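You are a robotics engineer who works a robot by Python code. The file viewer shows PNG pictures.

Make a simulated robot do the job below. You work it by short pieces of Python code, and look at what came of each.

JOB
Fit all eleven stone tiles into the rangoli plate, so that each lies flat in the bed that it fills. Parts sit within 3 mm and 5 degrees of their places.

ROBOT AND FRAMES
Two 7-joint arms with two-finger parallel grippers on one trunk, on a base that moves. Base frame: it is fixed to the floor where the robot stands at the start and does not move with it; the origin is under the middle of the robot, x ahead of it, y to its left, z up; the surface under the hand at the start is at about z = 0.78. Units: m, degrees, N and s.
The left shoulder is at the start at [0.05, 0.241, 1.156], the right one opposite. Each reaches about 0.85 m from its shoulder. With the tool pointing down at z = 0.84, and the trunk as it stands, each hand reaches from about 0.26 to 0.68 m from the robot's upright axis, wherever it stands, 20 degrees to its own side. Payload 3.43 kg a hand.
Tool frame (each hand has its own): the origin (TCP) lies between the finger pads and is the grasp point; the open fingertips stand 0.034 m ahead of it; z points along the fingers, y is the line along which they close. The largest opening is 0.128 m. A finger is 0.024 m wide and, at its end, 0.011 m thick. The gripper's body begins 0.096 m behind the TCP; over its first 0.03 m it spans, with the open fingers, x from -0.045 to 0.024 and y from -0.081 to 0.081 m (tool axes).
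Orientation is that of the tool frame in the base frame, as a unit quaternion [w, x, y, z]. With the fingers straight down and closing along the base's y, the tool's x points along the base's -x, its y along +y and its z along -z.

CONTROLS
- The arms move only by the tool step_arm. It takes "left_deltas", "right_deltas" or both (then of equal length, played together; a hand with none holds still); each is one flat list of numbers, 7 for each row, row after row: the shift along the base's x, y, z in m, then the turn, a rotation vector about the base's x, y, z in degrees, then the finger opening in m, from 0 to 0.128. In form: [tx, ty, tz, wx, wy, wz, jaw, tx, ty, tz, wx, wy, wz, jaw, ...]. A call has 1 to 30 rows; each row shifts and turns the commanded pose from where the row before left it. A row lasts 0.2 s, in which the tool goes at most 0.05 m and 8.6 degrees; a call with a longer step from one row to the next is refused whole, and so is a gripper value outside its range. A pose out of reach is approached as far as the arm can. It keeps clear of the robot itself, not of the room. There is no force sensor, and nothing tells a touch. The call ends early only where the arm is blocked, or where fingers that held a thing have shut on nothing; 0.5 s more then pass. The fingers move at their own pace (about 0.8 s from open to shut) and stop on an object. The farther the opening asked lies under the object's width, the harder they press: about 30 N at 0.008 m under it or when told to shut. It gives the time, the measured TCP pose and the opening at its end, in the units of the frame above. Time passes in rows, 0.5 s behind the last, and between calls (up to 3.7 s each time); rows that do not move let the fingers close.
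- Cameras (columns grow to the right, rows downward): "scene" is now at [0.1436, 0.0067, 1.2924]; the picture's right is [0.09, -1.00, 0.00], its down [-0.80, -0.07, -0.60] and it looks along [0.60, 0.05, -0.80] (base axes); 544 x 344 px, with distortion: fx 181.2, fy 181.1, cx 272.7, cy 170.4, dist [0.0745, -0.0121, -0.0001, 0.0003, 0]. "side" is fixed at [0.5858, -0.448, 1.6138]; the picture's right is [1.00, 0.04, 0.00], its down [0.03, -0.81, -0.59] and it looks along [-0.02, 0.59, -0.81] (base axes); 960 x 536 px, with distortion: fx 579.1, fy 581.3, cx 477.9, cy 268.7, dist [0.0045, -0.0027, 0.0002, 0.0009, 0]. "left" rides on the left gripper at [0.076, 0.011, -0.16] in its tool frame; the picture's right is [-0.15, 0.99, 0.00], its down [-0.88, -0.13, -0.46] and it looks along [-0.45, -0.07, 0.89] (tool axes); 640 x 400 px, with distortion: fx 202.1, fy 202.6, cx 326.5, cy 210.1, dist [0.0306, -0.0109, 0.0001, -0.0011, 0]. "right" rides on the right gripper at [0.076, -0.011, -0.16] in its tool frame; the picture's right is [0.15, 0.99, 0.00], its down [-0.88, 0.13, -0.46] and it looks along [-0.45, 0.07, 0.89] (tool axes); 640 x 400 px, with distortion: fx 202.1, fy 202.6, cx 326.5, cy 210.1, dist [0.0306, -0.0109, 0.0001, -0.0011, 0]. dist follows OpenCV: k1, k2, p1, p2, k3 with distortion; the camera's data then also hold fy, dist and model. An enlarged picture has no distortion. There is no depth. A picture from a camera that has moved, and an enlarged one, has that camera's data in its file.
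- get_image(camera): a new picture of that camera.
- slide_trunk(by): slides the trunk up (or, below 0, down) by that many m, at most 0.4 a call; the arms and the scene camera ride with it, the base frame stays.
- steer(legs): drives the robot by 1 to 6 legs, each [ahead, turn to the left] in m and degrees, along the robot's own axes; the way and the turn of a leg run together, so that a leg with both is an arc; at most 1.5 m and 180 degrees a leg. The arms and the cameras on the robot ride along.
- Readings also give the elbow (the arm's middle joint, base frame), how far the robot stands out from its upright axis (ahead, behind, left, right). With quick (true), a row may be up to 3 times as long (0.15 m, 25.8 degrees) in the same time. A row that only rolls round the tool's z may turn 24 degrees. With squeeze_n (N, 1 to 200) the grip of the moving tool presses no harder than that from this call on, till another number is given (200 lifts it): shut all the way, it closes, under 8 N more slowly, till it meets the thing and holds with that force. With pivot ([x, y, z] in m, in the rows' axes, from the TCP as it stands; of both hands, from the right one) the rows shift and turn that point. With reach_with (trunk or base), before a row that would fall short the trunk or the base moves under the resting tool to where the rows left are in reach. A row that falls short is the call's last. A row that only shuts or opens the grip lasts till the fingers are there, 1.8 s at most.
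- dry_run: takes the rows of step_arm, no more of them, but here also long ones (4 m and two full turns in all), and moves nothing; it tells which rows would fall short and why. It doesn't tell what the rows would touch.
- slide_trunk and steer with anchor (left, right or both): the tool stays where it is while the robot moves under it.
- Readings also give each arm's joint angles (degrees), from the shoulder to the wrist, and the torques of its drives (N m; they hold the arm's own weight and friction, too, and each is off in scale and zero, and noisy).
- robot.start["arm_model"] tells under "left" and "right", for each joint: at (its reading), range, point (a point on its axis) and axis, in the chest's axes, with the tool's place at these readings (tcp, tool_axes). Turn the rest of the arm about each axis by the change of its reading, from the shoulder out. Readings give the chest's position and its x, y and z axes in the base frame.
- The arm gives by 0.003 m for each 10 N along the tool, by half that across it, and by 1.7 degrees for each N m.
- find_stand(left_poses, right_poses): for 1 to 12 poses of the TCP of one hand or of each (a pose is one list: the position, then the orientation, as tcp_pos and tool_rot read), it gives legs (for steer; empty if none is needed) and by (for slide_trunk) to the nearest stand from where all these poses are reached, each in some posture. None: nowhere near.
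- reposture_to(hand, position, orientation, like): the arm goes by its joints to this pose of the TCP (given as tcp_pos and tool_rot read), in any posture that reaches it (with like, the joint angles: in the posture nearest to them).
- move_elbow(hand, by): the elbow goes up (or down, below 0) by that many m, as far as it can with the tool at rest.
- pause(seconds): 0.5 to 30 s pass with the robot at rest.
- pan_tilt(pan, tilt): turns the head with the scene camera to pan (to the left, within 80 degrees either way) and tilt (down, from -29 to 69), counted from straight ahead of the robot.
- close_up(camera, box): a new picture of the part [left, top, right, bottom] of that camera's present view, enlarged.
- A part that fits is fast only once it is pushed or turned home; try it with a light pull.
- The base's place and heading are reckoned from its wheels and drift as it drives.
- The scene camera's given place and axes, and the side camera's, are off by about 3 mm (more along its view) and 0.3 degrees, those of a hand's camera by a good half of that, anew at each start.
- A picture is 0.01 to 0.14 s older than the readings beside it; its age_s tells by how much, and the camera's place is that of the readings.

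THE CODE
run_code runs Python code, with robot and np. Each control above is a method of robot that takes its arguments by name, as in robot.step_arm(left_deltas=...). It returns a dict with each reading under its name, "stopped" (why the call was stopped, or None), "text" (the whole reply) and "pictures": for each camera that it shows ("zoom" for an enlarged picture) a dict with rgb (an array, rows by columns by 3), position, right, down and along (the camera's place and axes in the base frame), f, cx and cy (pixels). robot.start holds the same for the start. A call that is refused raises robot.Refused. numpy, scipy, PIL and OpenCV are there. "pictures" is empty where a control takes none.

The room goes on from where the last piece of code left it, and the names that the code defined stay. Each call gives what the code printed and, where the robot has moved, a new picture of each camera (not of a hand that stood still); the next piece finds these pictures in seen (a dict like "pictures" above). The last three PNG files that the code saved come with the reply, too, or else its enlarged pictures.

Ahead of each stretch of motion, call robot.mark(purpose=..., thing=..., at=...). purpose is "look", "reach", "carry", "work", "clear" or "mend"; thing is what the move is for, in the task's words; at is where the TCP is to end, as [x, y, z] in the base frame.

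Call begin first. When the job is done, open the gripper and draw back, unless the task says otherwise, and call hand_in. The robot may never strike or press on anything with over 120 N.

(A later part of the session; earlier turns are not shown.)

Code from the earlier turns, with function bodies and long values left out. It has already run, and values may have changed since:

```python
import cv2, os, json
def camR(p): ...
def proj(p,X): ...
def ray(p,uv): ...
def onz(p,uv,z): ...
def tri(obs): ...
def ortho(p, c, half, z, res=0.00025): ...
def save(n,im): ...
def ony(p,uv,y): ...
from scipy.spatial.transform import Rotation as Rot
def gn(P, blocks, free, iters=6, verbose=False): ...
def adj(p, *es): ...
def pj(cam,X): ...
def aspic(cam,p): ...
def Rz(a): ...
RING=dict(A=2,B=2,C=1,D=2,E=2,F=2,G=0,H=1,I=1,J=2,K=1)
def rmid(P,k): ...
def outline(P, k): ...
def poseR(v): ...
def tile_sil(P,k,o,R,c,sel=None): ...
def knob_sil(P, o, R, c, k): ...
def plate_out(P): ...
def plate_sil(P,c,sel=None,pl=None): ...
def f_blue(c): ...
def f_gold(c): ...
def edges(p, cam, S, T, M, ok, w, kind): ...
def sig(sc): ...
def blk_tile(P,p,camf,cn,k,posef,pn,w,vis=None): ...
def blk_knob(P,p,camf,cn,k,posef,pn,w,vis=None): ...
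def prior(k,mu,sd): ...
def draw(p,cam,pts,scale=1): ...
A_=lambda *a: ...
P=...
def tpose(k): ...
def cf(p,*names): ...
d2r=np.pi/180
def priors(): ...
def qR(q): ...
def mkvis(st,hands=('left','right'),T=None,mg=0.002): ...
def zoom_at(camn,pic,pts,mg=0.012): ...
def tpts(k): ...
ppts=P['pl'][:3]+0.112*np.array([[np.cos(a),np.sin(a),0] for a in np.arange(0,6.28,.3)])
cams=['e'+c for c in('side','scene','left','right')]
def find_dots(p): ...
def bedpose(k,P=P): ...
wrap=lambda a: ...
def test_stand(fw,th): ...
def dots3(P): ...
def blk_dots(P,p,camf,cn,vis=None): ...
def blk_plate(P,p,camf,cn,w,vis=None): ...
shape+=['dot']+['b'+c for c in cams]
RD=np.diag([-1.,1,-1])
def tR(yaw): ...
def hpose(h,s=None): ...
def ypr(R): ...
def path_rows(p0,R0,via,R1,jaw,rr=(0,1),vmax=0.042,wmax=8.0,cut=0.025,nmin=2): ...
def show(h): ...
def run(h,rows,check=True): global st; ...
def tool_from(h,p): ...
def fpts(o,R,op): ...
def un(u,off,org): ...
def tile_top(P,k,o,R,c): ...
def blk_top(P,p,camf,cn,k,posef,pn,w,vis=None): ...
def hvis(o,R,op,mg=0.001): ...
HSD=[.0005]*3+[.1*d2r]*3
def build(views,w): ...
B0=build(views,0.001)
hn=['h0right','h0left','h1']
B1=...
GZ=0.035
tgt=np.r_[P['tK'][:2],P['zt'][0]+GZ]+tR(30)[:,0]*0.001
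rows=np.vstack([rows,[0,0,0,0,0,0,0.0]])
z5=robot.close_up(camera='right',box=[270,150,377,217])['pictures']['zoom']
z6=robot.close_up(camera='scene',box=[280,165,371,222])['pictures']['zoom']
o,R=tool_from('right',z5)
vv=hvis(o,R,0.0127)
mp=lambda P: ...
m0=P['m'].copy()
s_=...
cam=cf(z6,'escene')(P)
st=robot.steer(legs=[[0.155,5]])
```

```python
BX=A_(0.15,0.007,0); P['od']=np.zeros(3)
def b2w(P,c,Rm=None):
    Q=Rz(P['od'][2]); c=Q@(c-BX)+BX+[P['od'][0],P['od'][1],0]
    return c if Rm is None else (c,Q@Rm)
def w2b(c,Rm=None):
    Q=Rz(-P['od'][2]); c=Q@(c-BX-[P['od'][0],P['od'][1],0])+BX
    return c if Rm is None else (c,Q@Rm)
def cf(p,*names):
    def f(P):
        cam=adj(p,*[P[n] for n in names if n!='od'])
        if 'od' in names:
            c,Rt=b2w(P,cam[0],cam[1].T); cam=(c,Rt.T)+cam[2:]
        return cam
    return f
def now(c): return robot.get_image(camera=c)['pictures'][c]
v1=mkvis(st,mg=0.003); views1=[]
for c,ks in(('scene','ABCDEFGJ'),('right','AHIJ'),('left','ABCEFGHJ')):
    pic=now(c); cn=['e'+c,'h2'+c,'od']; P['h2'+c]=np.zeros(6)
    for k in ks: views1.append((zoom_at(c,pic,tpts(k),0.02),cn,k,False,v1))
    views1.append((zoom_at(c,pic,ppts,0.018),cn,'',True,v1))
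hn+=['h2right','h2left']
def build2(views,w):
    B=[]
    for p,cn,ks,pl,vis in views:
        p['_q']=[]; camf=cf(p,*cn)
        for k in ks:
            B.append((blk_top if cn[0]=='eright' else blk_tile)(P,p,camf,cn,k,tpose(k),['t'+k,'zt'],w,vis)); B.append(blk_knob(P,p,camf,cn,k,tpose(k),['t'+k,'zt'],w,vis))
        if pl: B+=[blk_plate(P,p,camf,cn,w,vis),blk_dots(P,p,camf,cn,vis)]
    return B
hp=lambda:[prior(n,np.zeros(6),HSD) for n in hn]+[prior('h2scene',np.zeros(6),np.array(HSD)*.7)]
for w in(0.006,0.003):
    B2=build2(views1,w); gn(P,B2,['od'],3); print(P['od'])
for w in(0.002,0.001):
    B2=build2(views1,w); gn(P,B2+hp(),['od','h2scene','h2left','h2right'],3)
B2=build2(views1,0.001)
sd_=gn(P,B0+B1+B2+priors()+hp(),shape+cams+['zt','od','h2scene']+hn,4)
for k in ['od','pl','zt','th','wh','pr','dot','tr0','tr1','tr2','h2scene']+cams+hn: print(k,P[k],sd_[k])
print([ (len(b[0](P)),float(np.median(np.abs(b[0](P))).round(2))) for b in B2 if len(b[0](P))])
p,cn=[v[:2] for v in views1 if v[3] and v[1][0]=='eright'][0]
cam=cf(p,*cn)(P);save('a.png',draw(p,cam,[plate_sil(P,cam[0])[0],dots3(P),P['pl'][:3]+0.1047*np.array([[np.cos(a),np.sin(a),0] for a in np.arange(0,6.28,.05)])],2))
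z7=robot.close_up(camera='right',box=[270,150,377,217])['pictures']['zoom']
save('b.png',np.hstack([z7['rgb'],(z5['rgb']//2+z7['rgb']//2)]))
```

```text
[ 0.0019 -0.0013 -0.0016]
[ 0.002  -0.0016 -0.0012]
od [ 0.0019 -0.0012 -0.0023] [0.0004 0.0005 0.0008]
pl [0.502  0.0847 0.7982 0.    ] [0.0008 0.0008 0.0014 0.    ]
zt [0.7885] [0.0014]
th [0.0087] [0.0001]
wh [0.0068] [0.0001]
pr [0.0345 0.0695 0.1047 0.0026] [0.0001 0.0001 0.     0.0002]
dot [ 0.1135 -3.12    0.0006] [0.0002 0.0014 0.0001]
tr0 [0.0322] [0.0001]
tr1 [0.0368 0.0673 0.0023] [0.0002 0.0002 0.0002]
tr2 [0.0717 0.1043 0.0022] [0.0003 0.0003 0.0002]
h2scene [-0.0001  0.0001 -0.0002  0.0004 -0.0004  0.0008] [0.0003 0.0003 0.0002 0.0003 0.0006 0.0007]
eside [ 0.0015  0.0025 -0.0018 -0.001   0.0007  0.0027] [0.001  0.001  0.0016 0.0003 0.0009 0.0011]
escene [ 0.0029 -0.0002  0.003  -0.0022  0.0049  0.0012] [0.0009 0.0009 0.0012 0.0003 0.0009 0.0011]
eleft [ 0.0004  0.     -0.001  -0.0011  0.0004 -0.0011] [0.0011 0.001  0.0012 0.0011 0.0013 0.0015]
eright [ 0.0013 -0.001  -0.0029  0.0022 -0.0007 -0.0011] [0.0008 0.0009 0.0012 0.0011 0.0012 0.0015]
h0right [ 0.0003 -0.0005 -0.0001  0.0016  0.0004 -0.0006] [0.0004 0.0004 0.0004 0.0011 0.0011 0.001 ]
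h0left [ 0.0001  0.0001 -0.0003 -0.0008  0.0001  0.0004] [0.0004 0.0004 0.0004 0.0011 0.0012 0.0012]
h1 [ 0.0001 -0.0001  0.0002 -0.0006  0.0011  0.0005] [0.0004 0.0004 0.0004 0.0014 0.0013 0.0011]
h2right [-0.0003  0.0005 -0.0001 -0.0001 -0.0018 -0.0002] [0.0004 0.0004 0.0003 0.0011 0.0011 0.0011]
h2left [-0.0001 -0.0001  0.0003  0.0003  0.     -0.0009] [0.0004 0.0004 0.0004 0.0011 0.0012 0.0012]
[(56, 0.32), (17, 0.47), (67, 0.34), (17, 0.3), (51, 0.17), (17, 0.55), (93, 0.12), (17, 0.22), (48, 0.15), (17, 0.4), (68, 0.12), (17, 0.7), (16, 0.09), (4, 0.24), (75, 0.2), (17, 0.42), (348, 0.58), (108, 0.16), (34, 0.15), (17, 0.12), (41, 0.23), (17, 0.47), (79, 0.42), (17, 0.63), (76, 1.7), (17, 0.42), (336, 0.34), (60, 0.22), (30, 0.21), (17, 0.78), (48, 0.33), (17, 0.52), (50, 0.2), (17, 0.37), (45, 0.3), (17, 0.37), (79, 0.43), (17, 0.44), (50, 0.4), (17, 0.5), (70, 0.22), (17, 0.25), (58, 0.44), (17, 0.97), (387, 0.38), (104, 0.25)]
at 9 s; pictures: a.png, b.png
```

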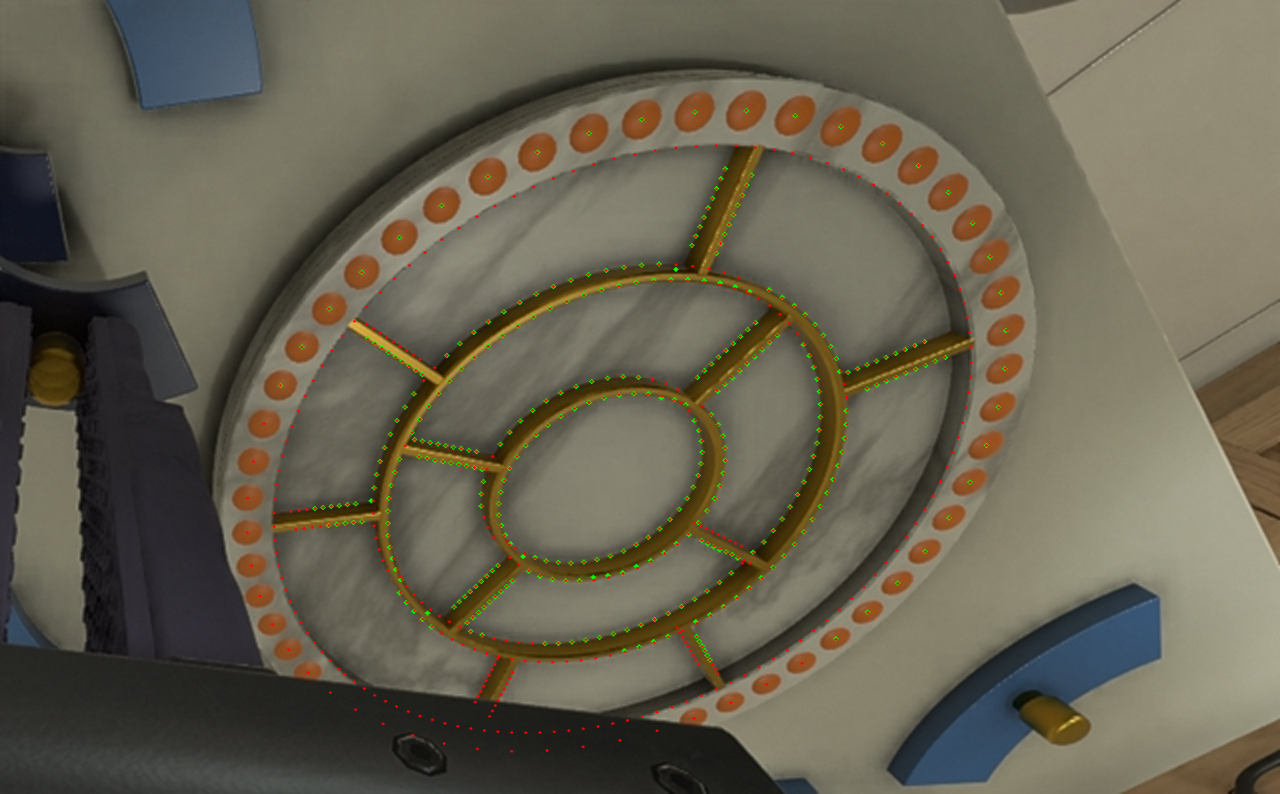

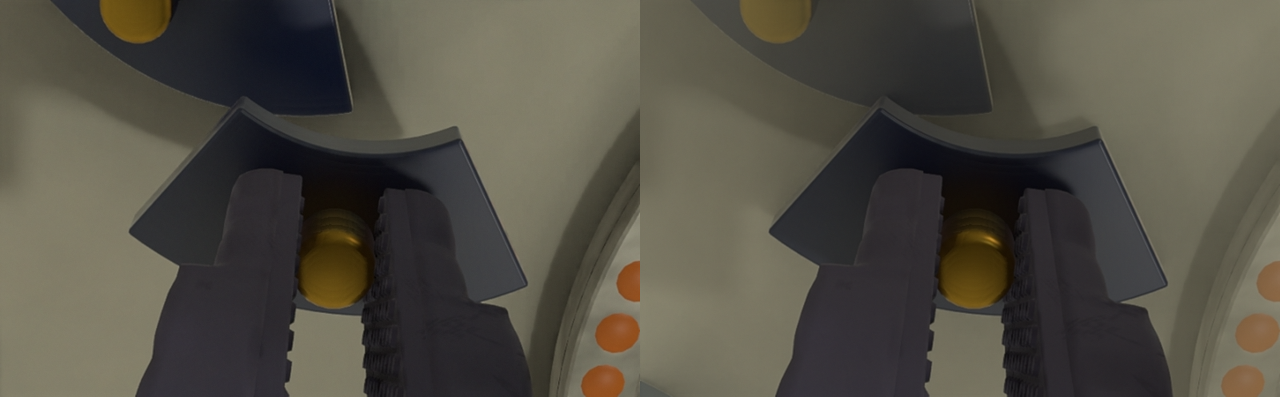

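```python
def cur(h):
    return b2w(P,*tool_from(h,now(h)))
def go(h,via,R1,jaw,tail=None,frm=None,**kw):
    o,R=w2b(*(cur(h) if frm is None else frm))
    rows=path_rows(o,R,[w2b(np.array(v)) for v in via],w2b(o,R1)[1],jaw,**kw)
    return rows if tail is None else np.vstack([rows]+tail)
INH={}
def fit_inhand(h,k,z,od=True,op=0.0127):
    cn=['e'+h]+(['od'] if od else []); o,R=tool_from(h,z)
    if od:o,R=b2w(P,o,R)
    vv=hvis(o+R[:,1]*YOFF[h],R,op); P['m']=np.r_[P['t'+k][:2],P['zt'][0],P['t'+k][2],0,0]; m0=P['m'].copy()
    for w in(0.004,0.002,0.001,0.0006):
        z['_q']=[];B=[blk_top(P,z,cf(z,*cn),cn,k,mp,['m'],w,vv),blk_knob(P,z,cf(z,*cn),cn,k,mp,['m'],w,vv)]
        s_=gn(P,B+[prior('m',m0,[.01,.01,.0002,.1 if k!='G' else 1e-5,1e-4,1e-4])],['m'],3)
    t,Rt=mp(P); INH[k]=((t-o)@R,R.T@Rt)
    print('moved by grasp',(P['m']-m0)[:3]*1000,round((P['m']-m0)[3]/d2r,2),'in hand',INH[k][0]*1000,'tool',o,ypr(R).round(2),[ (len(b[0](P)),float(np.median(np.abs(b[0](P))).round(2))) for b in B if len(b[0](P))])
    cam=cf(z,*cn)(P); return draw(z,cam,[tile_top(P,k,*mp(P),cam[0])[0]],1)
YOFF=dict(right=0.0013,left=0.0)
im=fit_inhand('right','K',z5,od=False)
def tool_for(k,ztop,yaw=None):
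    b,a=bedpose(k); Rt=Rz(a if yaw is None else yaw); R=Rt@INH[k][1].T
    return np.r_[b,ztop]-R@INH[k][0],R
ZH=P['pl'][2]+0.0035+P['th'][0]; ZSEAT=P['pl'][2]-P['wh'][0]+P['th'][0]
o1,R1=tool_for('K',ZH);print(o1,ypr(R1),ZH,ZSEAT)
rows=go('right',[o1+[0,0,.03],o1],R1,0.0,rr=(0,.8),cut=0.02);print(rows)
run('right',rows)
```

```text
moved by grasp [ 0.2934  1.7813 -0.0293] 0.3 in hand [-1.2014  0.9094 35.3113] tool [ 0.4111 -0.1296  0.8238] [ 0.25  0.13 29.69] [(51, 0.4), (8, 0.14)]
[0.548  0.0629 0.8457] [  0.2508  -0.1253 -24.7462] 0.81038870747016 0.800057600347007
[[-0.0012  0.0069 -0.0001  0.0025  0.0112 -2.398   0.    ]
 [-0.0023  0.0135 -0.0003  0.0062  0.0271 -5.8237  0.    ]
 [-0.0029  0.0175 -0.0003  0.008   0.0351 -7.5365  0.    ]
 [-0.0029  0.0175 -0.0003  0.008   0.0351 -7.5365  0.    ]
 [-0.0029  0.0175 -0.0003  0.008   0.0351 -7.5365  0.    ]
 [-0.0029  0.0175 -0.0003  0.008   0.0351 -7.5365  0.    ]
 [-0.0029  0.0175 -0.0003  0.008   0.0351 -7.5365  0.    ]
 [-0.0029  0.0175 -0.0003  0.008   0.0351 -7.5365  0.    ]
 [-0.0035  0.021  -0.0045  0.0064  0.0281 -6.0323  0.    ]
 [-0.0008  0.0046 -0.0199  0.      0.     -0.0065  0.    ]
 [ 0.      0.     -0.0061  0.      0.     -0.      0.    ]]
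right t 11.3 [0.5481 0.0645 0.8475] [  0.65  -0.26 -24.71] open 0.0127 q [80.5, 10.1, -92.5, 95.0, -100.0, 86.2, -64.8] chest [0.1519, 0.0064, 1.1565] stopped None
at 11 s; pictures: scene, right, side
```

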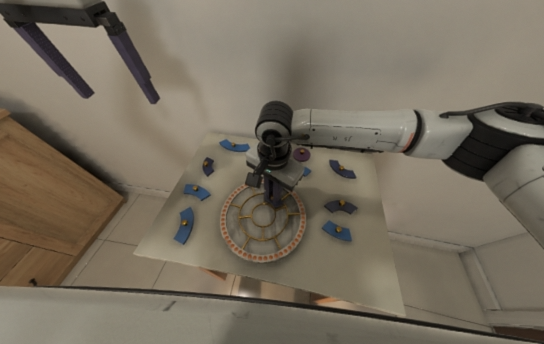

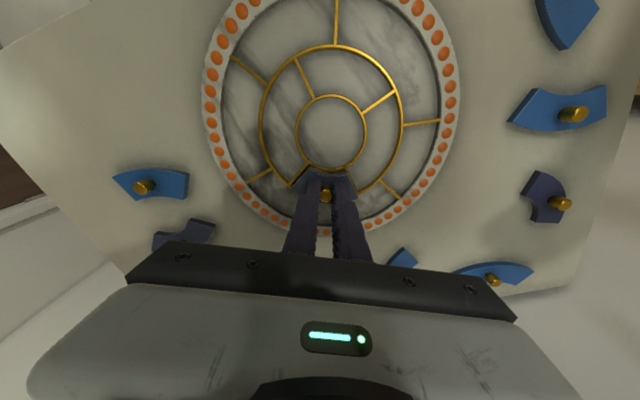

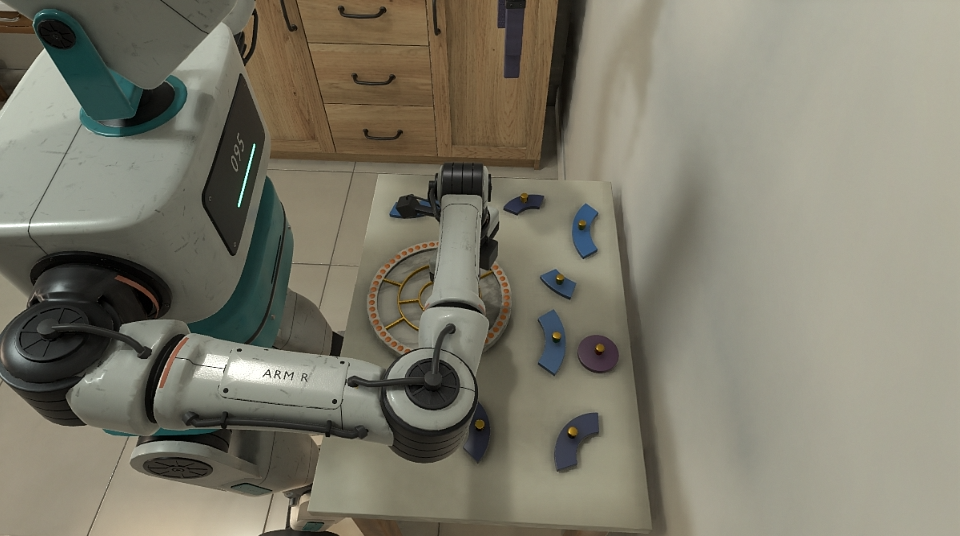

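```python
PLACED=[]
def camtool(h,cam,p):
    # tool pose that goes with a fitted camera pose
    c0,R0=adj(p,P['e'+h])[:2]; o,R=tool_from(h,p); Q=cam[1].T@R0
    return cam[0]+Q@(o-c0),Q@R
def stats(B): return [(len(b[0](P)),float(np.median(np.abs(b[0](P))).round(2))) for b in B if len(b[0](P))]
def hover(h,k,op=0.0127,others=('scene',),pic='a.png'):
    global HV
    pf=now(h); o,R=b2w(P,*tool_from(h,pf)); t=o+R@INH[k][0]; Rt=R@INH[k][1]
    pts=outline(P,k)[0]@Rt.T+t
    zt_=zoom_at(h,pf,pts,0.008); zp_=zoom_at(h,pf,pts,0.075)
    cn=['e'+h,'hx','od']; P['hx']=np.zeros(6); vv=hvis(o+R[:,1]*YOFF[h],R,op)
    def notile(c,S):
        ok=vv(c,S); ri,ro=(0,P['tr0'][0]) if k=='G' else P['tr%d'%RING[k]][:2]
        for dz in(0,-P['th'][0]):
            L=((c+(S-c)*((t[2]+dz-c[2])/(S[:,2]-c[2]))[:,None])-t)@Rt+[rmid(P,k),0,0]; r=np.hypot(L[:,0],L[:,1])
            ok&=~((r>ri-.002)&(r<ro+.002)&((np.abs(np.arctan2(L[:,1],L[:,0]))<P['al'+k][0])|(k=='G')))
        L=S-P['pl'][:3]; r=np.hypot(L[:,0],L[:,1]); an=np.arctan2(L[:,1],L[:,0])
        for j in PLACED:
            lo,hi=[(0,.0345),(.0345,.0695),(.0695,.103)][RING[j]]
            ok&=~((r>lo-.003)&(r<hi+.003)&((np.abs(wrap(an-bedpose(j)[1]))<P['al'+j][0]+.06)|(j=='G')))
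        return ok
    hprior=prior('hx',np.zeros(6),[.002]*3+[.3*d2r]*3)
    for w in(0.003,0.0012,0.0007):
        Bp=[]
        for z in(zt_,zp_):
            z['_q']=[];Bp+=[blk_plate(P,z,cf(z,*cn),cn,w,notile),blk_dots(P,z,cf(z,*cn),cn,notile)]
        gn(P,Bp+[hprior],['hx'],3)
    o2,R2=camtool(h,cf(zt_,*cn)(P),zt_); t=o2+R2@INH[k][0]; Rt=R2@INH[k][1]; vv=hvis(o2+R2[:,1]*YOFF[h],R2,op)
    y=ypr(Rt@RD)*d2r; m0=np.r_[t,y[2],y[0],y[1]]; P['m']=m0.copy()
    mpri=prior('m',m0,[.002,.002,.0003,.05 if k!='G' else 1e-5,.002,.002]); q0=list(zt_['_q'])
    for w in(0.0012,0.0006):
        zt_['_q']=list(q0);Bt=[blk_top(P,zt_,cf(zt_,*cn),cn,k,mp,['m'],w,vv),blk_knob(P,zt_,cf(zt_,*cn),cn,k,mp,['m'],w,vv)]
        gn(P,Bt+[mpri],['m'],3)
    b,a=bedpose(k)
    if k=='G': a=m0[3]
    def rep(m): return 'dxy %s mm, over seat %.1f mm, yaw %.2f, tilt %s'%(((m[:2]-b)*1000).round(2),(m[2]-ZSEAT)*1000,wrap(m[3]-a)/d2r,(m[4:]/d2r).round(2))
    print('tool read',o,ypr(R).round(2),' seen-read',((o2-o)*1000).round(2),(ypr(R2)-ypr(R)).round(2),stats(Bp))
    print(' by grasp:',rep(m0)); print(' by hand cam:',rep(P['m']),stats(Bt)); m1=P['m'].copy()
    cam=cf(zt_,*cn)(P); ims=[draw(zt_,cam,[tile_top(P,k,*mp(P),cam[0])[0]],1.25)]
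    for c in others:
        zs=zoom_at(c,now(c),pts,0.05); c2=['e'+c,'sx']+(['od'] if c!='side' else []); P['sx']=np.zeros(6); vw=hvis(o2,R2,op,.003)
        for w in(0.002,0.001):
            zs['_q']=[]; Bs=[blk_plate(P,zs,cf(zs,*c2),c2,w,notile),blk_dots(P,zs,cf(zs,*c2),c2,notile)]
            gn(P,Bs+[prior('sx',np.zeros(6),np.array(HSD)*1.5)],['sx'],3)
        q0=list(zs['_q'])
        for w in(0.002,0.001):
            zs['_q']=list(q0);Bs2=[blk_tile(P,zs,cf(zs,*c2),c2,k,mp,['m'],w,vw)]; gn(P,Bs2+[mpri],['m'],3)
        print(' by',c,':',rep(P['m']),stats(Bs+Bs2)); P['m']=m1.copy()
        cam=cf(zs,*c2)(P); ims.append(draw(zs,cam,[tile_sil(P,k,*mp(P),cam[0])[0]],ims[0].shape[0]/zs['rgb'].shape[0]))
    n=min(i.shape[0] for i in ims); save(pic,np.hstack([i[:n] for i in ims]))
    HV=dict(o=o,R=R,m=m1,m0=m0,a=a,b=b,zt=zt_,zp=zp_,d=o2-o); return HV
hv=hover('right','K',others=('scene','left'))
```

```text
tool read [0.5486 0.0654 0.846 ] [  0.6   -0.21 -24.77]  seen-read [ 0.01 -0.52  1.04] [-0.11  0.1  -0.09] [(52, 1.01), (223, 0.92), (56, 0.3)]
 by grasp: dxy [0.69 2.08] mm, over seat 11.7 mm, yaw -0.11, tilt [0.24 0.02]
 by hand cam: dxy [0.83 2.03] mm, over seat 11.8 mm, yaw -0.36, tilt [0.26 0.01] [(49, 0.64), (8, 1.37)]
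 by scene : dxy [-0.32  1.62] mm, over seat 11.7 mm, yaw -0.82, tilt [0.24 0.02] [(217, 0.52), (22, 0.14), (12, 0.22)]
 by left : dxy [0.54 2.88] mm, over seat 11.7 mm, yaw -0.64, tilt [0.23 0.03] [(194, 0.55), (32, 0.11), (24, 0.23)]
at 11 s; pictures: none, as the robot has not moved
```

View /workdir/runs/start0/a.png

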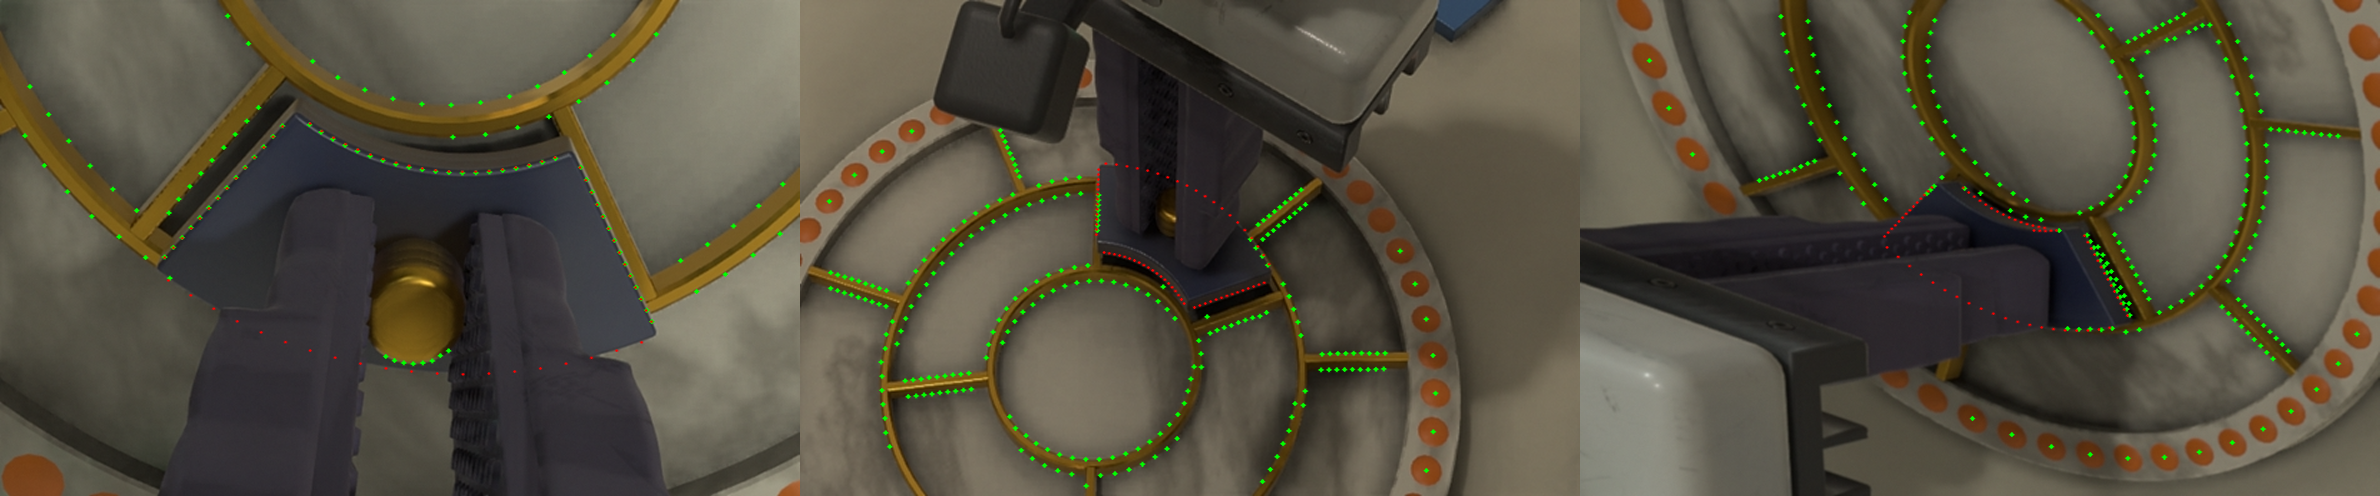

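```python
P['wh']=A_(P['wh'][0],0.0006)
def plate_sil(P,c,sel=None):
    pl=P['pl']; X,N=plate_out(P); R=Rz(pl[3]); X=X@R.T+pl[:3]; N=N@R.T
    V=c-X; V/=np.linalg.norm(V,axis=1)[:,None]; nv=(V*N).sum(1); ang=np.arctan2(nv,V[:,2])
    bot=nv>0 if sel is None else sel; Z=np.array([0,0,1.]); b=P['wh'][1]; m=N*np.cos(ang)[:,None]-Z*np.sin(ang)[:,None]
    return np.where(bot[:,None],X-Z*P['wh'][0],X+b*(m-N-Z)),np.cross(Z,N),N,bot,(nv<0.0)|(nv>0.2)
EXTRA=[]
def add_view(h,zs,ks='',vis=None,pl=True):
    n='hv%d'%len(hn); P[n]=np.zeros(6); hn.append(n); cn=['e'+h,n,'od']
    for w in(0.003,0.0012,0.0007):
        B=[]
        for z in zs:
            z['_q']=[]
            if pl: B+=[blk_plate(P,z,cf(z,*cn),cn,w,vis),blk_dots(P,z,cf(z,*cn),cn,vis)]
            for k in ks: B+=[blk_top(P,z,cf(z,*cn),cn,k,tpose(k),['t'+k,'zt'],w,vis),blk_knob(P,z,cf(z,*cn),cn,k,tpose(k),['t'+k,'zt'],w,vis)]
        gn(P,B+[prior(n,np.zeros(6),np.array(HSD)*3)],[n],3)
    EXTRA.extend(B); return B
def refit():
    global ZH,ZSEAT
    s=gn(P,B0+B1+B2+EXTRA+priors()+hp()+[prior('wh',[.007,.0006],[.01,.0005])],shape+cams+['zt','od','h2scene']+hn,3)
    for k in ['od','pl','zt','th','wh','pr','dot','tr1','tr2','kn','eright','eleft']+hn[-2:]: print(k,P[k],s[k])
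    ZH=P['pl'][2]+0.0035+P['th'][0]; ZSEAT=P['pl'][2]-P['wh'][0]+P['th'][0]
pf=now('right'); vv0=hvis(hv['o'],hv['R'],0.0127,0.003)
vis=lambda c,S:vv0(c,S)&(np.linalg.norm(S[:,:2]-hv['m'][:2],axis=1)>0.042)
zs=[hv['zp'],robot.close_up(camera='right',box=[195,0,470,172])['pictures']['zoom']]+[zoom_at('right',pf,tpts(k)) for k in 'JB']
B=add_view('right',zs,'JB',vis); refit(); print(stats(B))
im=fit_inhand('right','K',z5,od=False)
hv=hover('right','K',others=(),pic='b.png')
```

```text
od [ 0.0021 -0.0011 -0.0024] [0.0004 0.0004 0.0008]
pl [ 0.5021  0.085   0.7983 -0.    ] [0.0006 0.0006 0.0014 0.    ]
zt [0.788] [0.0014]
th [0.0087] [0.]
wh [0.0074 0.0008] [0.0003 0.0004]
pr [0.0345 0.0695 0.1047 0.0026] [0.0001 0.0001 0.     0.0001]
dot [ 0.1136 -3.12    0.    ] [0.0002 0.0014 0.0003]
tr1 [0.0368 0.0674 0.0023] [0.0002 0.0002 0.0002]
tr2 [0.0717 0.1044 0.0022] [0.0003 0.0003 0.0002]
kn [0.0069 0.0172 0.002 ] [0.     0.0002 0.0003]
eright [ 0.0014 -0.0009 -0.003   0.0027 -0.0013 -0.0012] [0.0006 0.0008 0.0011 0.001  0.0011 0.0014]
eleft [ 0.0009 -0.0002 -0.001  -0.0012  0.0004 -0.0012] [0.0009 0.0009 0.0012 0.0011 0.0013 0.0015]
h2left [-0.     -0.0002  0.0003  0.0003  0.0001 -0.0009] [0.0004 0.0004 0.0004 0.0011 0.0012 0.0012]
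hv5 [ 0.      0.0003 -0.0004  0.0008 -0.0017 -0.    ] [0.0004 0.0004 0.0003 0.0012 0.0009 0.0009]
[(196, 0.98), (52, 0.47), (53, 0.76), (9, 0.42), (166, 0.94), (42, 0.44), (76, 0.27), (17, 1.01), (68, 0.32), (17, 0.76)]
moved by grasp [0.3859 1.7921 0.0337] 0.29 in hand [-1.2742  0.9184 35.6993] tool [ 0.4111 -0.1296  0.8238] [ 0.25  0.13 29.69] [(51, 0.35), (8, 0.31)]
tool read [0.5488 0.0654 0.846 ] [  0.6   -0.21 -24.78]  seen-read [-0.12 -0.3   0.68] [-0.1   0.06 -0.07] [(52, 1.01), (223, 0.68), (56, 0.23)]
 by grasp: dxy [0.78 2.06] mm, over seat 11.4 mm, yaw -0.12, tilt [ 0.25 -0.02]
 by hand cam: dxy [0.89 2.02] mm, over seat 11.5 mm, yaw -0.37, tilt [ 0.27 -0.03] [(49, 0.7), (8, 0.97)]
at 11 s; pictures: b.png
```

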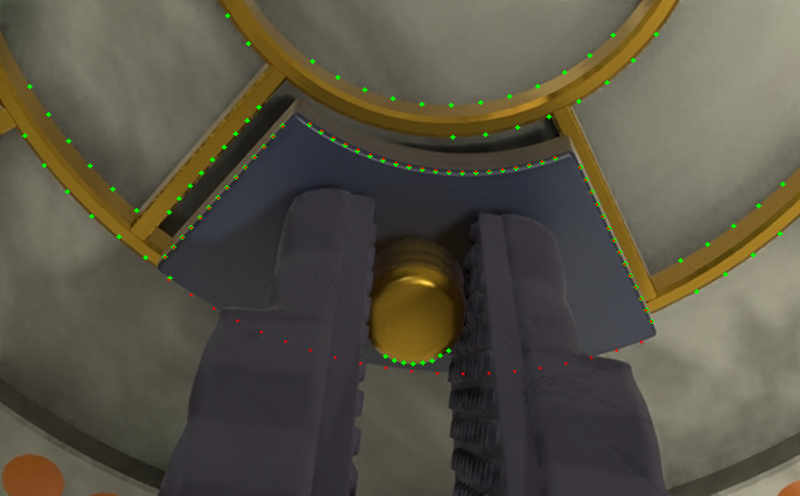

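```python
def corr(k,dz=None,hv=None):
    hv=HV if hv is None else hv
    m=(hv['m']*2+hv['m0'])/3; t,Rt=poseR(m); Q=Rz(hv['a'])@Rt.T
    goal=np.r_[hv['b'],ZSEAT if dz is None else t[2]+dz]; o2=hv['o']+hv['d']
    return (goal+Q@(o2-t))-o2, Rot.from_matrix(Q).as_rotvec()/d2r
d,w=corr('K',-0.0022);print(d,w)
run('right',[np.r_[d*.6,w*.6,0],np.r_[d*.4,w*.4,0]])
p_=now('right');print(tool_from('right',p_)[0],ypr(tool_from('right',p_)[1]))
```

```text
[-0.0008 -0.0019 -0.0022] [-0.2614  0.0253  0.2883]
right t 12.0 [0.5467 0.0619 0.8453] [ -0.07  -0.34 -24.71] open 0.0127 q [80.4, 10.1, -92.9, 95.2, -100.2, 86.4, -64.5] chest [0.1519, 0.0065, 1.1564] stopped None
[0.5465 0.0648 0.8441] [ -0.0011  -0.3523 -24.5662]
at 12 s; pictures: scene, side
```

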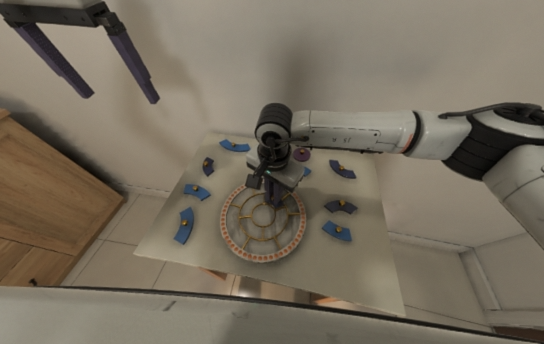

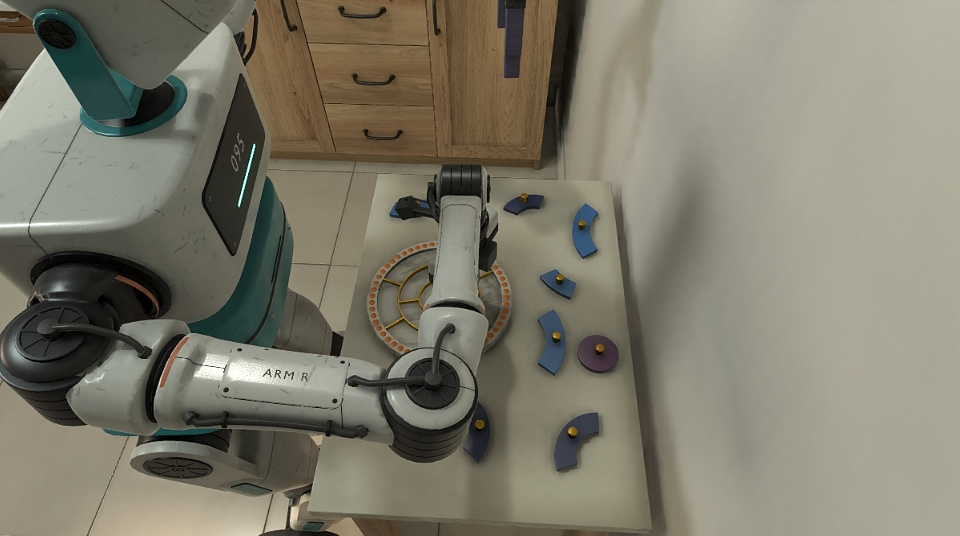

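```python
hv=hover('right','K',others=(),pic='a.png')
```

```text
tool read [0.5488 0.0627 0.8441] [ -0.    -0.35 -24.71]  seen-read [-0.9   0.82 -0.15] [-0.08  0.1  -0.09] [(50, 1.2), (222, 0.78), (56, 0.25)]
 by grasp: dxy [-0.01  0.21] mm, over seat 8.6 mm, yaw -0.07, tilt [-0.33 -0.13]
 by hand cam: dxy [0.11 0.18] mm, over seat 8.8 mm, yaw -0.35, tilt [-0.32 -0.13] [(49, 1.21), (7, 0.97)]
at 12 s; pictures: a.png
```

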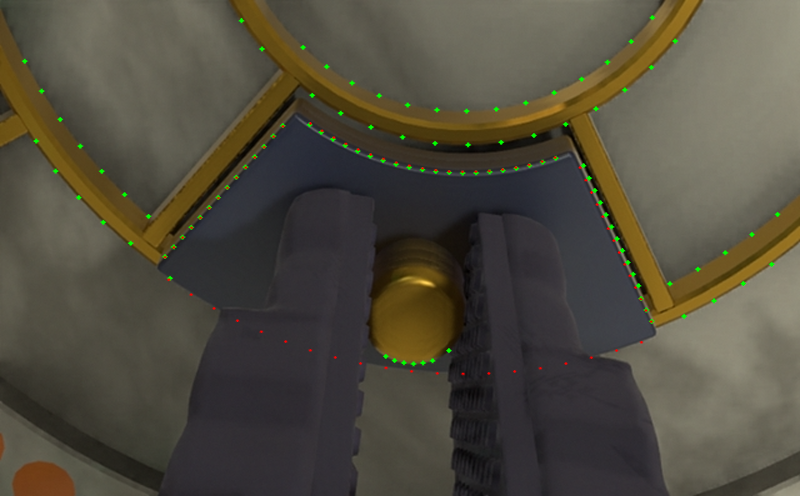

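```python
d,w=corr('K');d[2]-=0.0006;w*=0.5;print(d,w)
run('right',[np.r_[d[:2],d[2]*.3,w,0],np.r_[0,0,d[2]*.4,0,0,0,0],np.r_[0,0,d[2]*.3,0,0,0,0]])
```

```text
[ 0.     -0.0004 -0.0093] [0.1621 0.0662 0.1294]
right t 12.8 [0.5476 0.0642 0.8374] [  0.     0.   -24.24] open 0.0127 q [79.7, 10.0, -93.4, 94.3, -100.5, 85.8, -65.6] chest [0.1517, 0.0064, 1.1565] stopped None
at 13 s; pictures: scene, right, side
```

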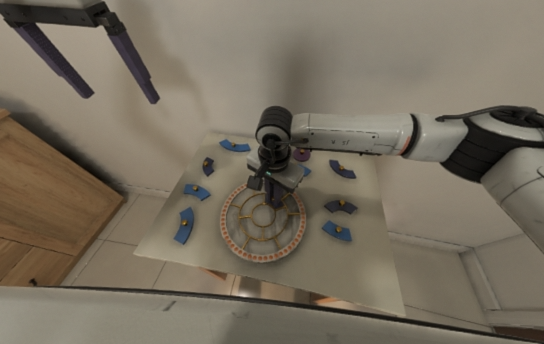

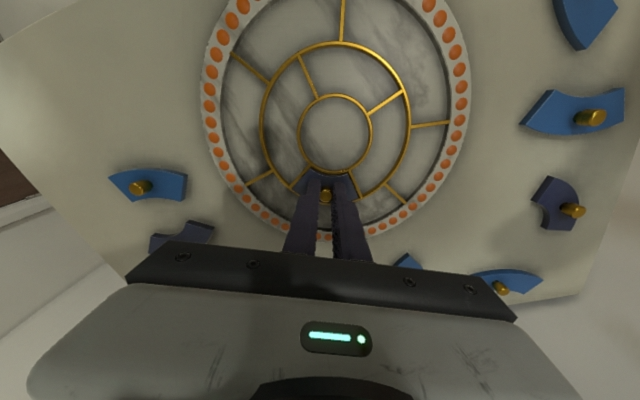

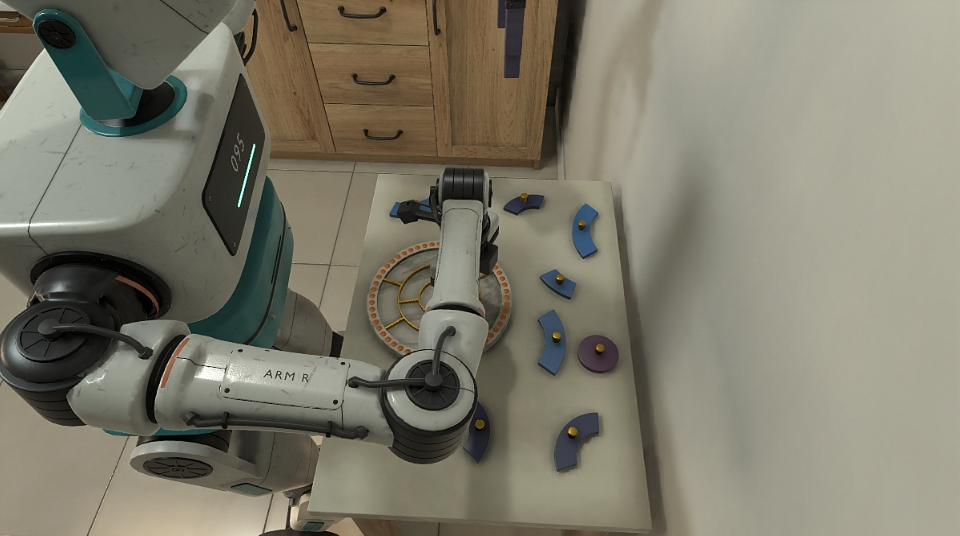

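```python
hv=hover('right','K',others=('scene',),pic='b.png')
```

```text
tool read [0.5479 0.0625 0.8356] [ -0.03   0.12 -24.31]  seen-read [0.24 0.16 1.47] [-0.05  0.08 -0.  ] [(43, 1.03), (220, 0.77), (56, 0.26)]
 by grasp: dxy [-0.04 -0.65] mm, over seat 1.7 mm, yaw 0.41, tilt [-0.34  0.33]
 by hand cam: dxy [ 0.06 -0.73] mm, over seat 1.8 mm, yaw 0.18, tilt [-0.32  0.32] [(49, 1.16), (7, 0.91)]
 by scene : dxy [-0.04 -0.66] mm, over seat 1.7 mm, yaw -0.46, tilt [-0.34  0.33] [(222, 0.59), (22, 0.11), (9, 0.24)]
at 13 s; pictures: b.png
```

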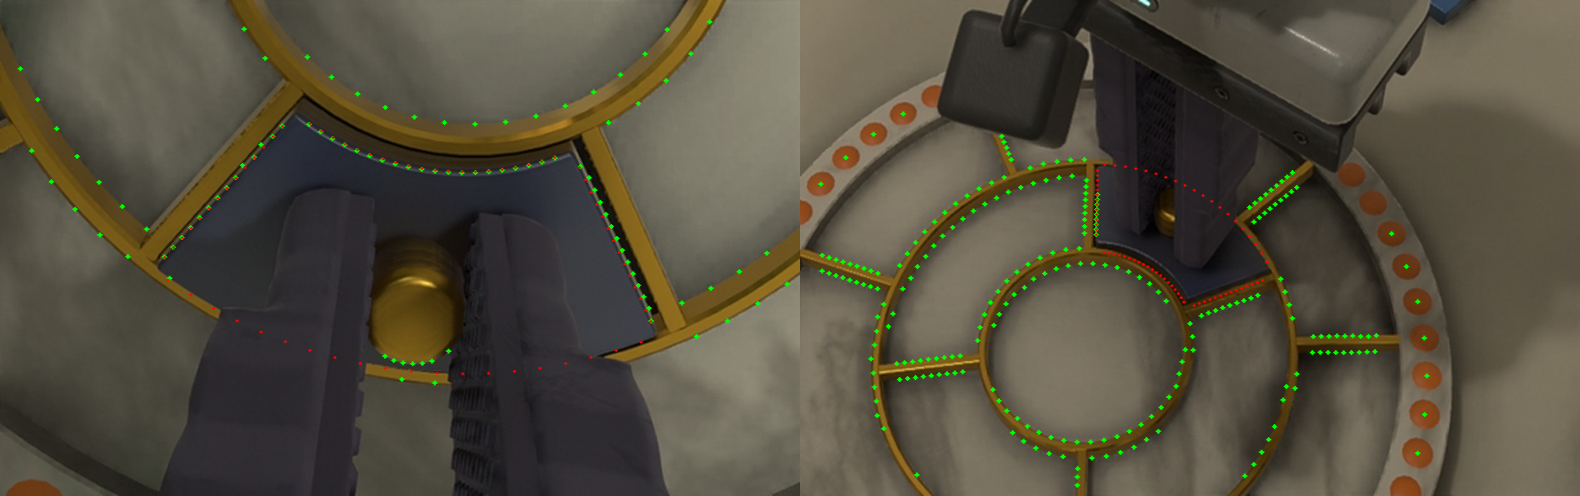

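```python
print(st['pictures'].keys(), seen['right']['position'], now('right')['position'])
CMD={'right':(A_(0.5480,0.0629,0.835),Rot.from_rotvec(A_(.13,0,0)*d2r).as_matrix()@tR(-24.47))}
LOG=[]
def advance(h,rows):
    o,R=w2b(*CMD[h])
    for r in np.reshape(rows,(-1,7)): o=o+r[:3]; R=Rot.from_rotvec(r[3:6]*d2r).as_matrix()@R
    return b2w(P,o,R)
def do(h,rows,check=True):
    run(h,rows,check); CMD[h]=advance(h,rows); o,R=b2w(P,*hpose(h))
    print('   read-cmd',((o-CMD[h][0])*1000).round(1),(ypr(R)-ypr(CMD[h][1])).round(2))
NAME=dict(A='64-degree outer tile',B='56-degree outer tile',C='83-degree inner tile',D='80-degree outer tile',E='40-degree outer tile',F='72-degree outer tile',G='round centre tile',H='111-degree inner tile',I='97-degree inner tile',J='48-degree outer tile',K='smallest inner-ring tile')
def mark(pu,k,at): robot.mark(purpose=pu,thing=NAME[k],at=[float(round(x,4)) for x in w2b(np.array(at))])
OPEN=0.028
def grasp_pose(h,k,yaw):
    R=tR(yaw); return np.r_[P['t'+k][:2],P['zt'][0]+0.0362]+R[:,0]*0.001-R[:,1]*YOFF[h],R
YOFF['right']=0.0009
def release(h,k):
    mark('clear',k,CMD[h][0]+[0,0,.04]); do(h,[[0,0,0,0,0,0,OPEN]],False); PLACED.append(k)
def reach_rows(h,k,yaw,close=True):
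    o,R=CMD[h]; g,Rg=grasp_pose(h,k,yaw); zc=0.885
    return go(h,[np.r_[o[:2],zc],np.r_[g[:2],zc],g],Rg,OPEN,frm=CMD[h],rr=(.1,.85),cut=0.03,tail=[[0,0,0,0,0,0,0.]] if close else None)
release('right','K')
```

```text
dict_keys([]) [0.475  0.0853 0.9968] [0.475  0.0853 0.9968]
right t 13.6 [0.5474 0.0633 0.8364] [  0.     0.   -24.24] open 0.0275 q [79.6, 10.0, -93.5, 94.3, -100.7, 85.6, -65.6] chest [0.1518, 0.0065, 1.1564] stopped None
   read-cmd [ 1.6 -1.7  1.4] [-0.13  0.    0.09]
at 14 s; pictures: scene, right, side
```

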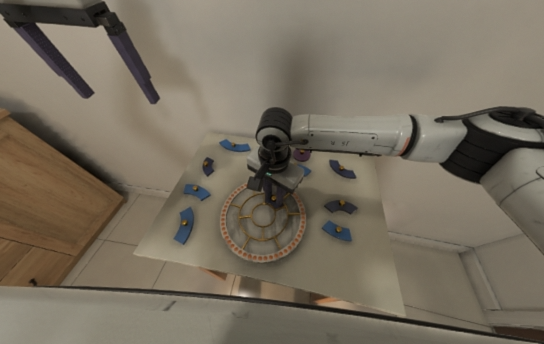

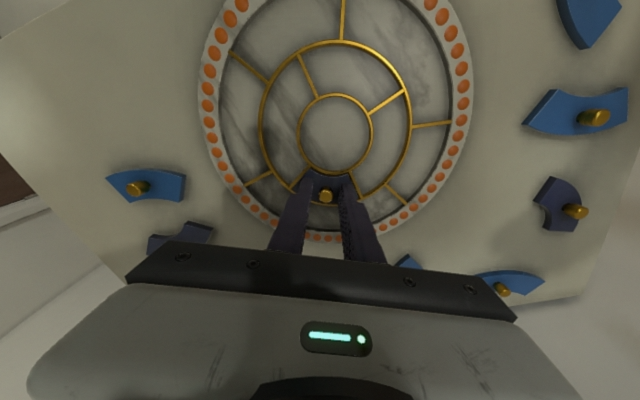

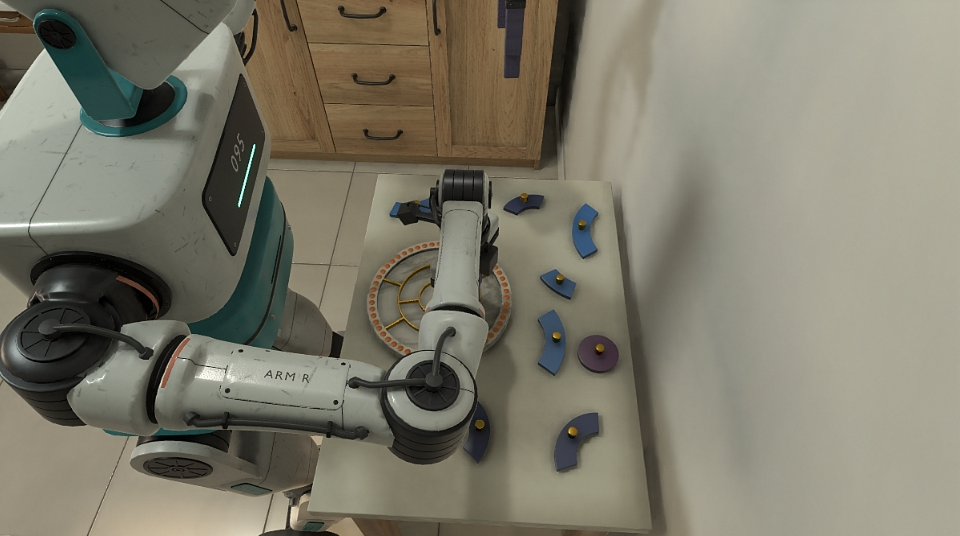

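```python
PLACED.remove('K'); hv=hover('right','K',op=0.0275,others=(),pic='a.png'); PLACED.append('K')
rows=reach_rows('right','J',-15);print(rows)
mark('reach','J',grasp_pose('right','J',-15)[0]); do('right',rows)
```

```text
tool read [0.5485 0.0616 0.834 ] [ -0.09   0.   -24.31]  seen-read [-0.21  0.99  0.23] [0.04 0.08 0.01] [(48, 0.94), (224, 0.82), (54, 0.24)]
 by grasp: dxy [ 0.21 -0.73] mm, over seat -1.1 mm, yaw 0.43, tilt [-0.3   0.21]
 by hand cam: dxy [ 0.75 -0.92] mm, over seat -1.0 mm, yaw 0.21, tilt [-0.3   0.22] [(31, 0.27), (17, 0.33)]
[[ 0.      0.      0.0117 -0.     -0.      0.0001  0.028 ]
 [-0.001  -0.0036  0.0277 -0.0072 -0.0006  0.5264  0.028 ]
 [-0.0091 -0.0322  0.0106 -0.0224 -0.0019  1.6367  0.028 ]
 [-0.01   -0.0354  0.     -0.0224 -0.0019  1.6385  0.028 ]
 [-0.01   -0.0354  0.     -0.0224 -0.0019  1.6385  0.028 ]
 [-0.01   -0.0354  0.     -0.0224 -0.0019  1.6385  0.028 ]
 [-0.0098 -0.0345 -0.0049 -0.0224 -0.0019  1.6384  0.028 ]
 [-0.003  -0.0104 -0.0305 -0.0103 -0.0009  0.7528  0.028 ]
 [ 0.      0.     -0.0198 -0.     -0.      0.0001  0.028 ]
 [ 0.      0.     -0.0057 -0.     -0.      0.      0.028 ]
 [ 0.      0.      0.      0.      0.      0.      0.    ]]
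right t 17.1 [ 0.4936 -0.1231  0.8256] [ -0.11   0.01 -14.82] open 0.013 q [77.2, 46.7, -96.6, 127.6, -106.7, 83.0, -77.6] chest [0.1519, 0.0065, 1.1565] stopped None
   read-cmd [ 0.8 -1.4  1.4] [-0.11  0.02  0.04]
at 17 s; pictures: scene, right, side, a.png
```

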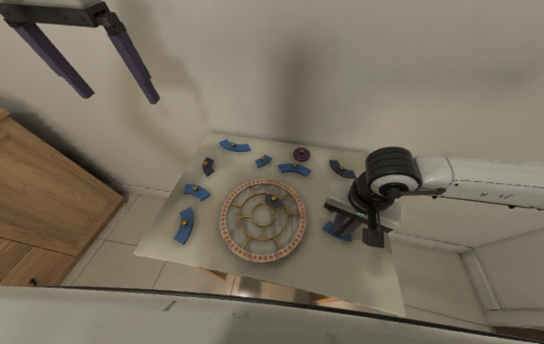

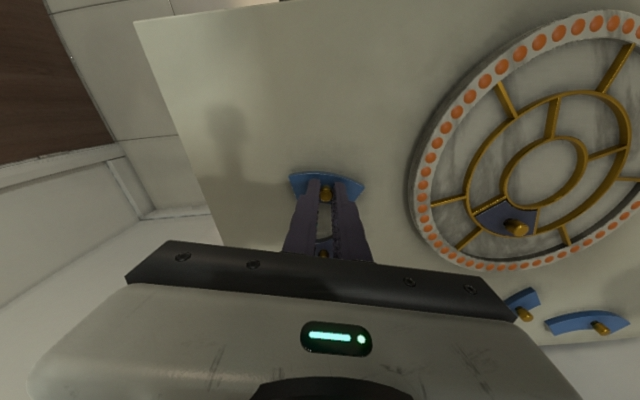

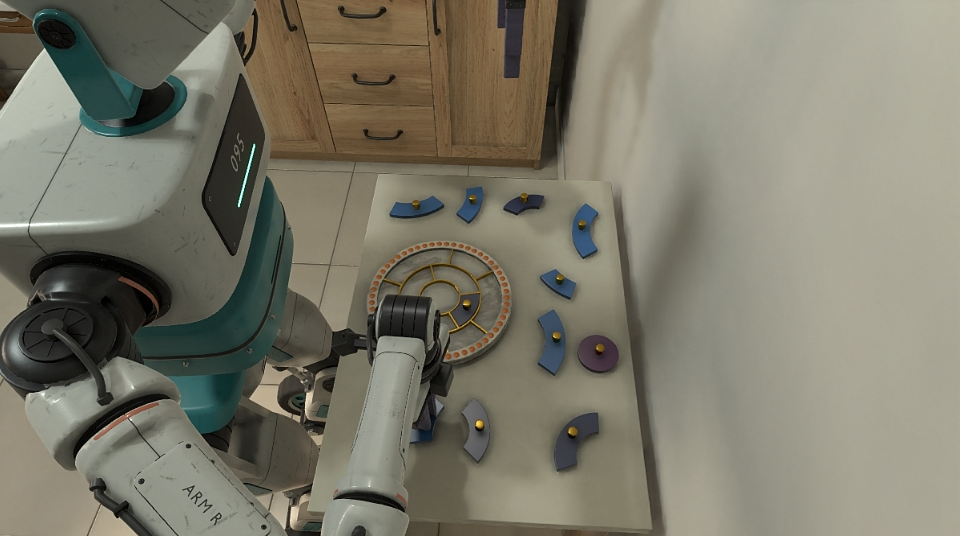

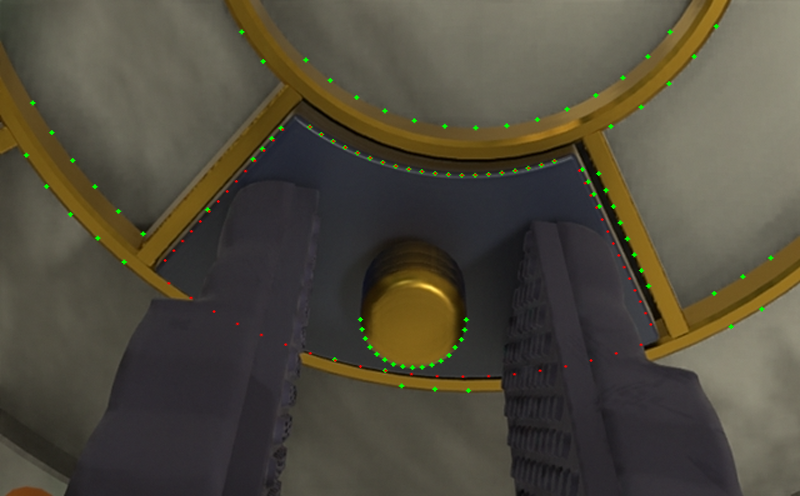

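```python
def free_of_tiles(S):
    L=S-P['pl'][:3]; r=np.hypot(L[:,0],L[:,1]); an=np.arctan2(L[:,1],L[:,0]); ok=np.ones(len(S),bool)
    for j in PLACED:
        lo,hi=[(0,.0345),(.0345,.0695),(.0695,.103)][RING[j]]
        ok&=~((r>lo-.003)&(r<hi+.003)&((np.abs(wrap(an-bedpose(j)[1]))<P['al'+j][0]+.06)|(j=='G')))
    return ok
def seated(ks,cs=('side','scene'),pic='c.png'):
    vs=mkvis(st,mg=.003); base={}
    for c in cs:
        pf=now(c); zp=zoom_at(c,pf,ppts,0.01); cn=['e'+c,'sx'+c]+(['od'] if c!='side' else []); P['sx'+c]=np.zeros(6)
        for w in(0.003,0.001):
            B=[blk_plate(P,zp,cf(zp,*cn),cn,w,lambda c_,S:vs(c_,S)&free_of_tiles(S)),blk_dots(P,zp,cf(zp,*cn),cn,vs)]
            gn(P,B+[prior('sx'+c,np.zeros(6),np.array(HSD)*1.5)],['sx'+c],3)
        c0=cf(zp,*[n for n in cn if n[:2]!='sx'])(P); sh=onz(aspic(c0,zp),pj(cf(zp,*cn)(P),P['pl'][:3]),P['pl'][2])[0]-P['pl'][:3]
        print(c,'plate seen off by',(sh[:2]*1000).round(2),stats(B)); base[c]=(pf,cn,zp)
    rowsim=[];res={}
    for k in ks:
        b,a=bedpose(k); P['m']=np.r_[b,ZSEAT,a,0,0]; m0=P['m'].copy(); pts=outline(P,k)[0]@Rz(a).T+m0[:3]
        zs={c:zoom_at(c,base[c][0],pts,0.008) for c in cs}
        for c in cs:
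            for f_ in('position','right','down','along'): zs[c][f_]=base[c][2][f_]
        for w in(0.002,0.001,0.0007):
            B=[]
            for c in cs:
                z=zs[c];cn=base[c][1];z['_q']=[]
                B+=[blk_top(P,z,cf(z,*cn),cn,k,mp,['m'],w,vs),blk_knob(P,z,cf(z,*cn),cn,k,mp,['m'],w,vs)]
            s=gn(P,B+[prior('m',m0,[.01,.01,.01,.1 if k!='G' else 1e-5,.1,.1])],['m'],3)['m']
        d=P['m']-m0; res[k]=P['m'].copy(); print(k,'dxyz mm',(d[:3]*1000).round(2),'yaw,tilt',(d[3:]/d2r).round(2),'sd z',round(s[2]*1000,2),'tilt',(s[4:]/d2r).round(2),stats(B))
        rowsim.append(np.hstack([cv2.resize(draw(zs[c],cf(zs[c],*base[c][1])(P),[]),(640,380),interpolation=cv2.INTER_AREA) for c in cs]))
    if pic: save(pic,np.vstack(rowsim))
    return res
r_=seated('K',('side','scene','right','left'))
zg=zoom_at('right',now('right'),tpts('J'),0.008)
save('a.png',fit_inhand('right','J',zg,op=.013)); print(CMD['right'][0])
```

```text
side plate seen off by [0.08 0.01] [(182, 0.82), (80, 0.11)]
scene plate seen off by [ 0.14 -0.49] [(274, 0.63), (108, 0.16)]
right plate seen off by [-0.64 -0.91] [(315, 0.43), (68, 0.2)]
left plate seen off by [-0.39 -0.18] [(311, 0.28), (106, 0.17)]
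K dxyz mm [ 0.03 -0.68  0.59] yaw,tilt [ 0.12 -0.08 -0.2 ] sd z 0.05 tilt [0.13 0.2 ] [(42, 1.75), (17, 0.42), (57, 0.42), (14, 0.96), (51, 1.11), (12, 0.5), (49, 0.51), (17, 0.54)]
moved by grasp [-0.3677 -1.6518 -0.0896] 0.81 in hand [-0.9815  1.2141 35.98  ] tool [ 0.4942 -0.1257  0.8239] [  0.01   0.13 -14.86] [(41, 0.9), (8, 0.8)]
[ 0.4945 -0.1237  0.8242]
at 17 s; pictures: a.png
```

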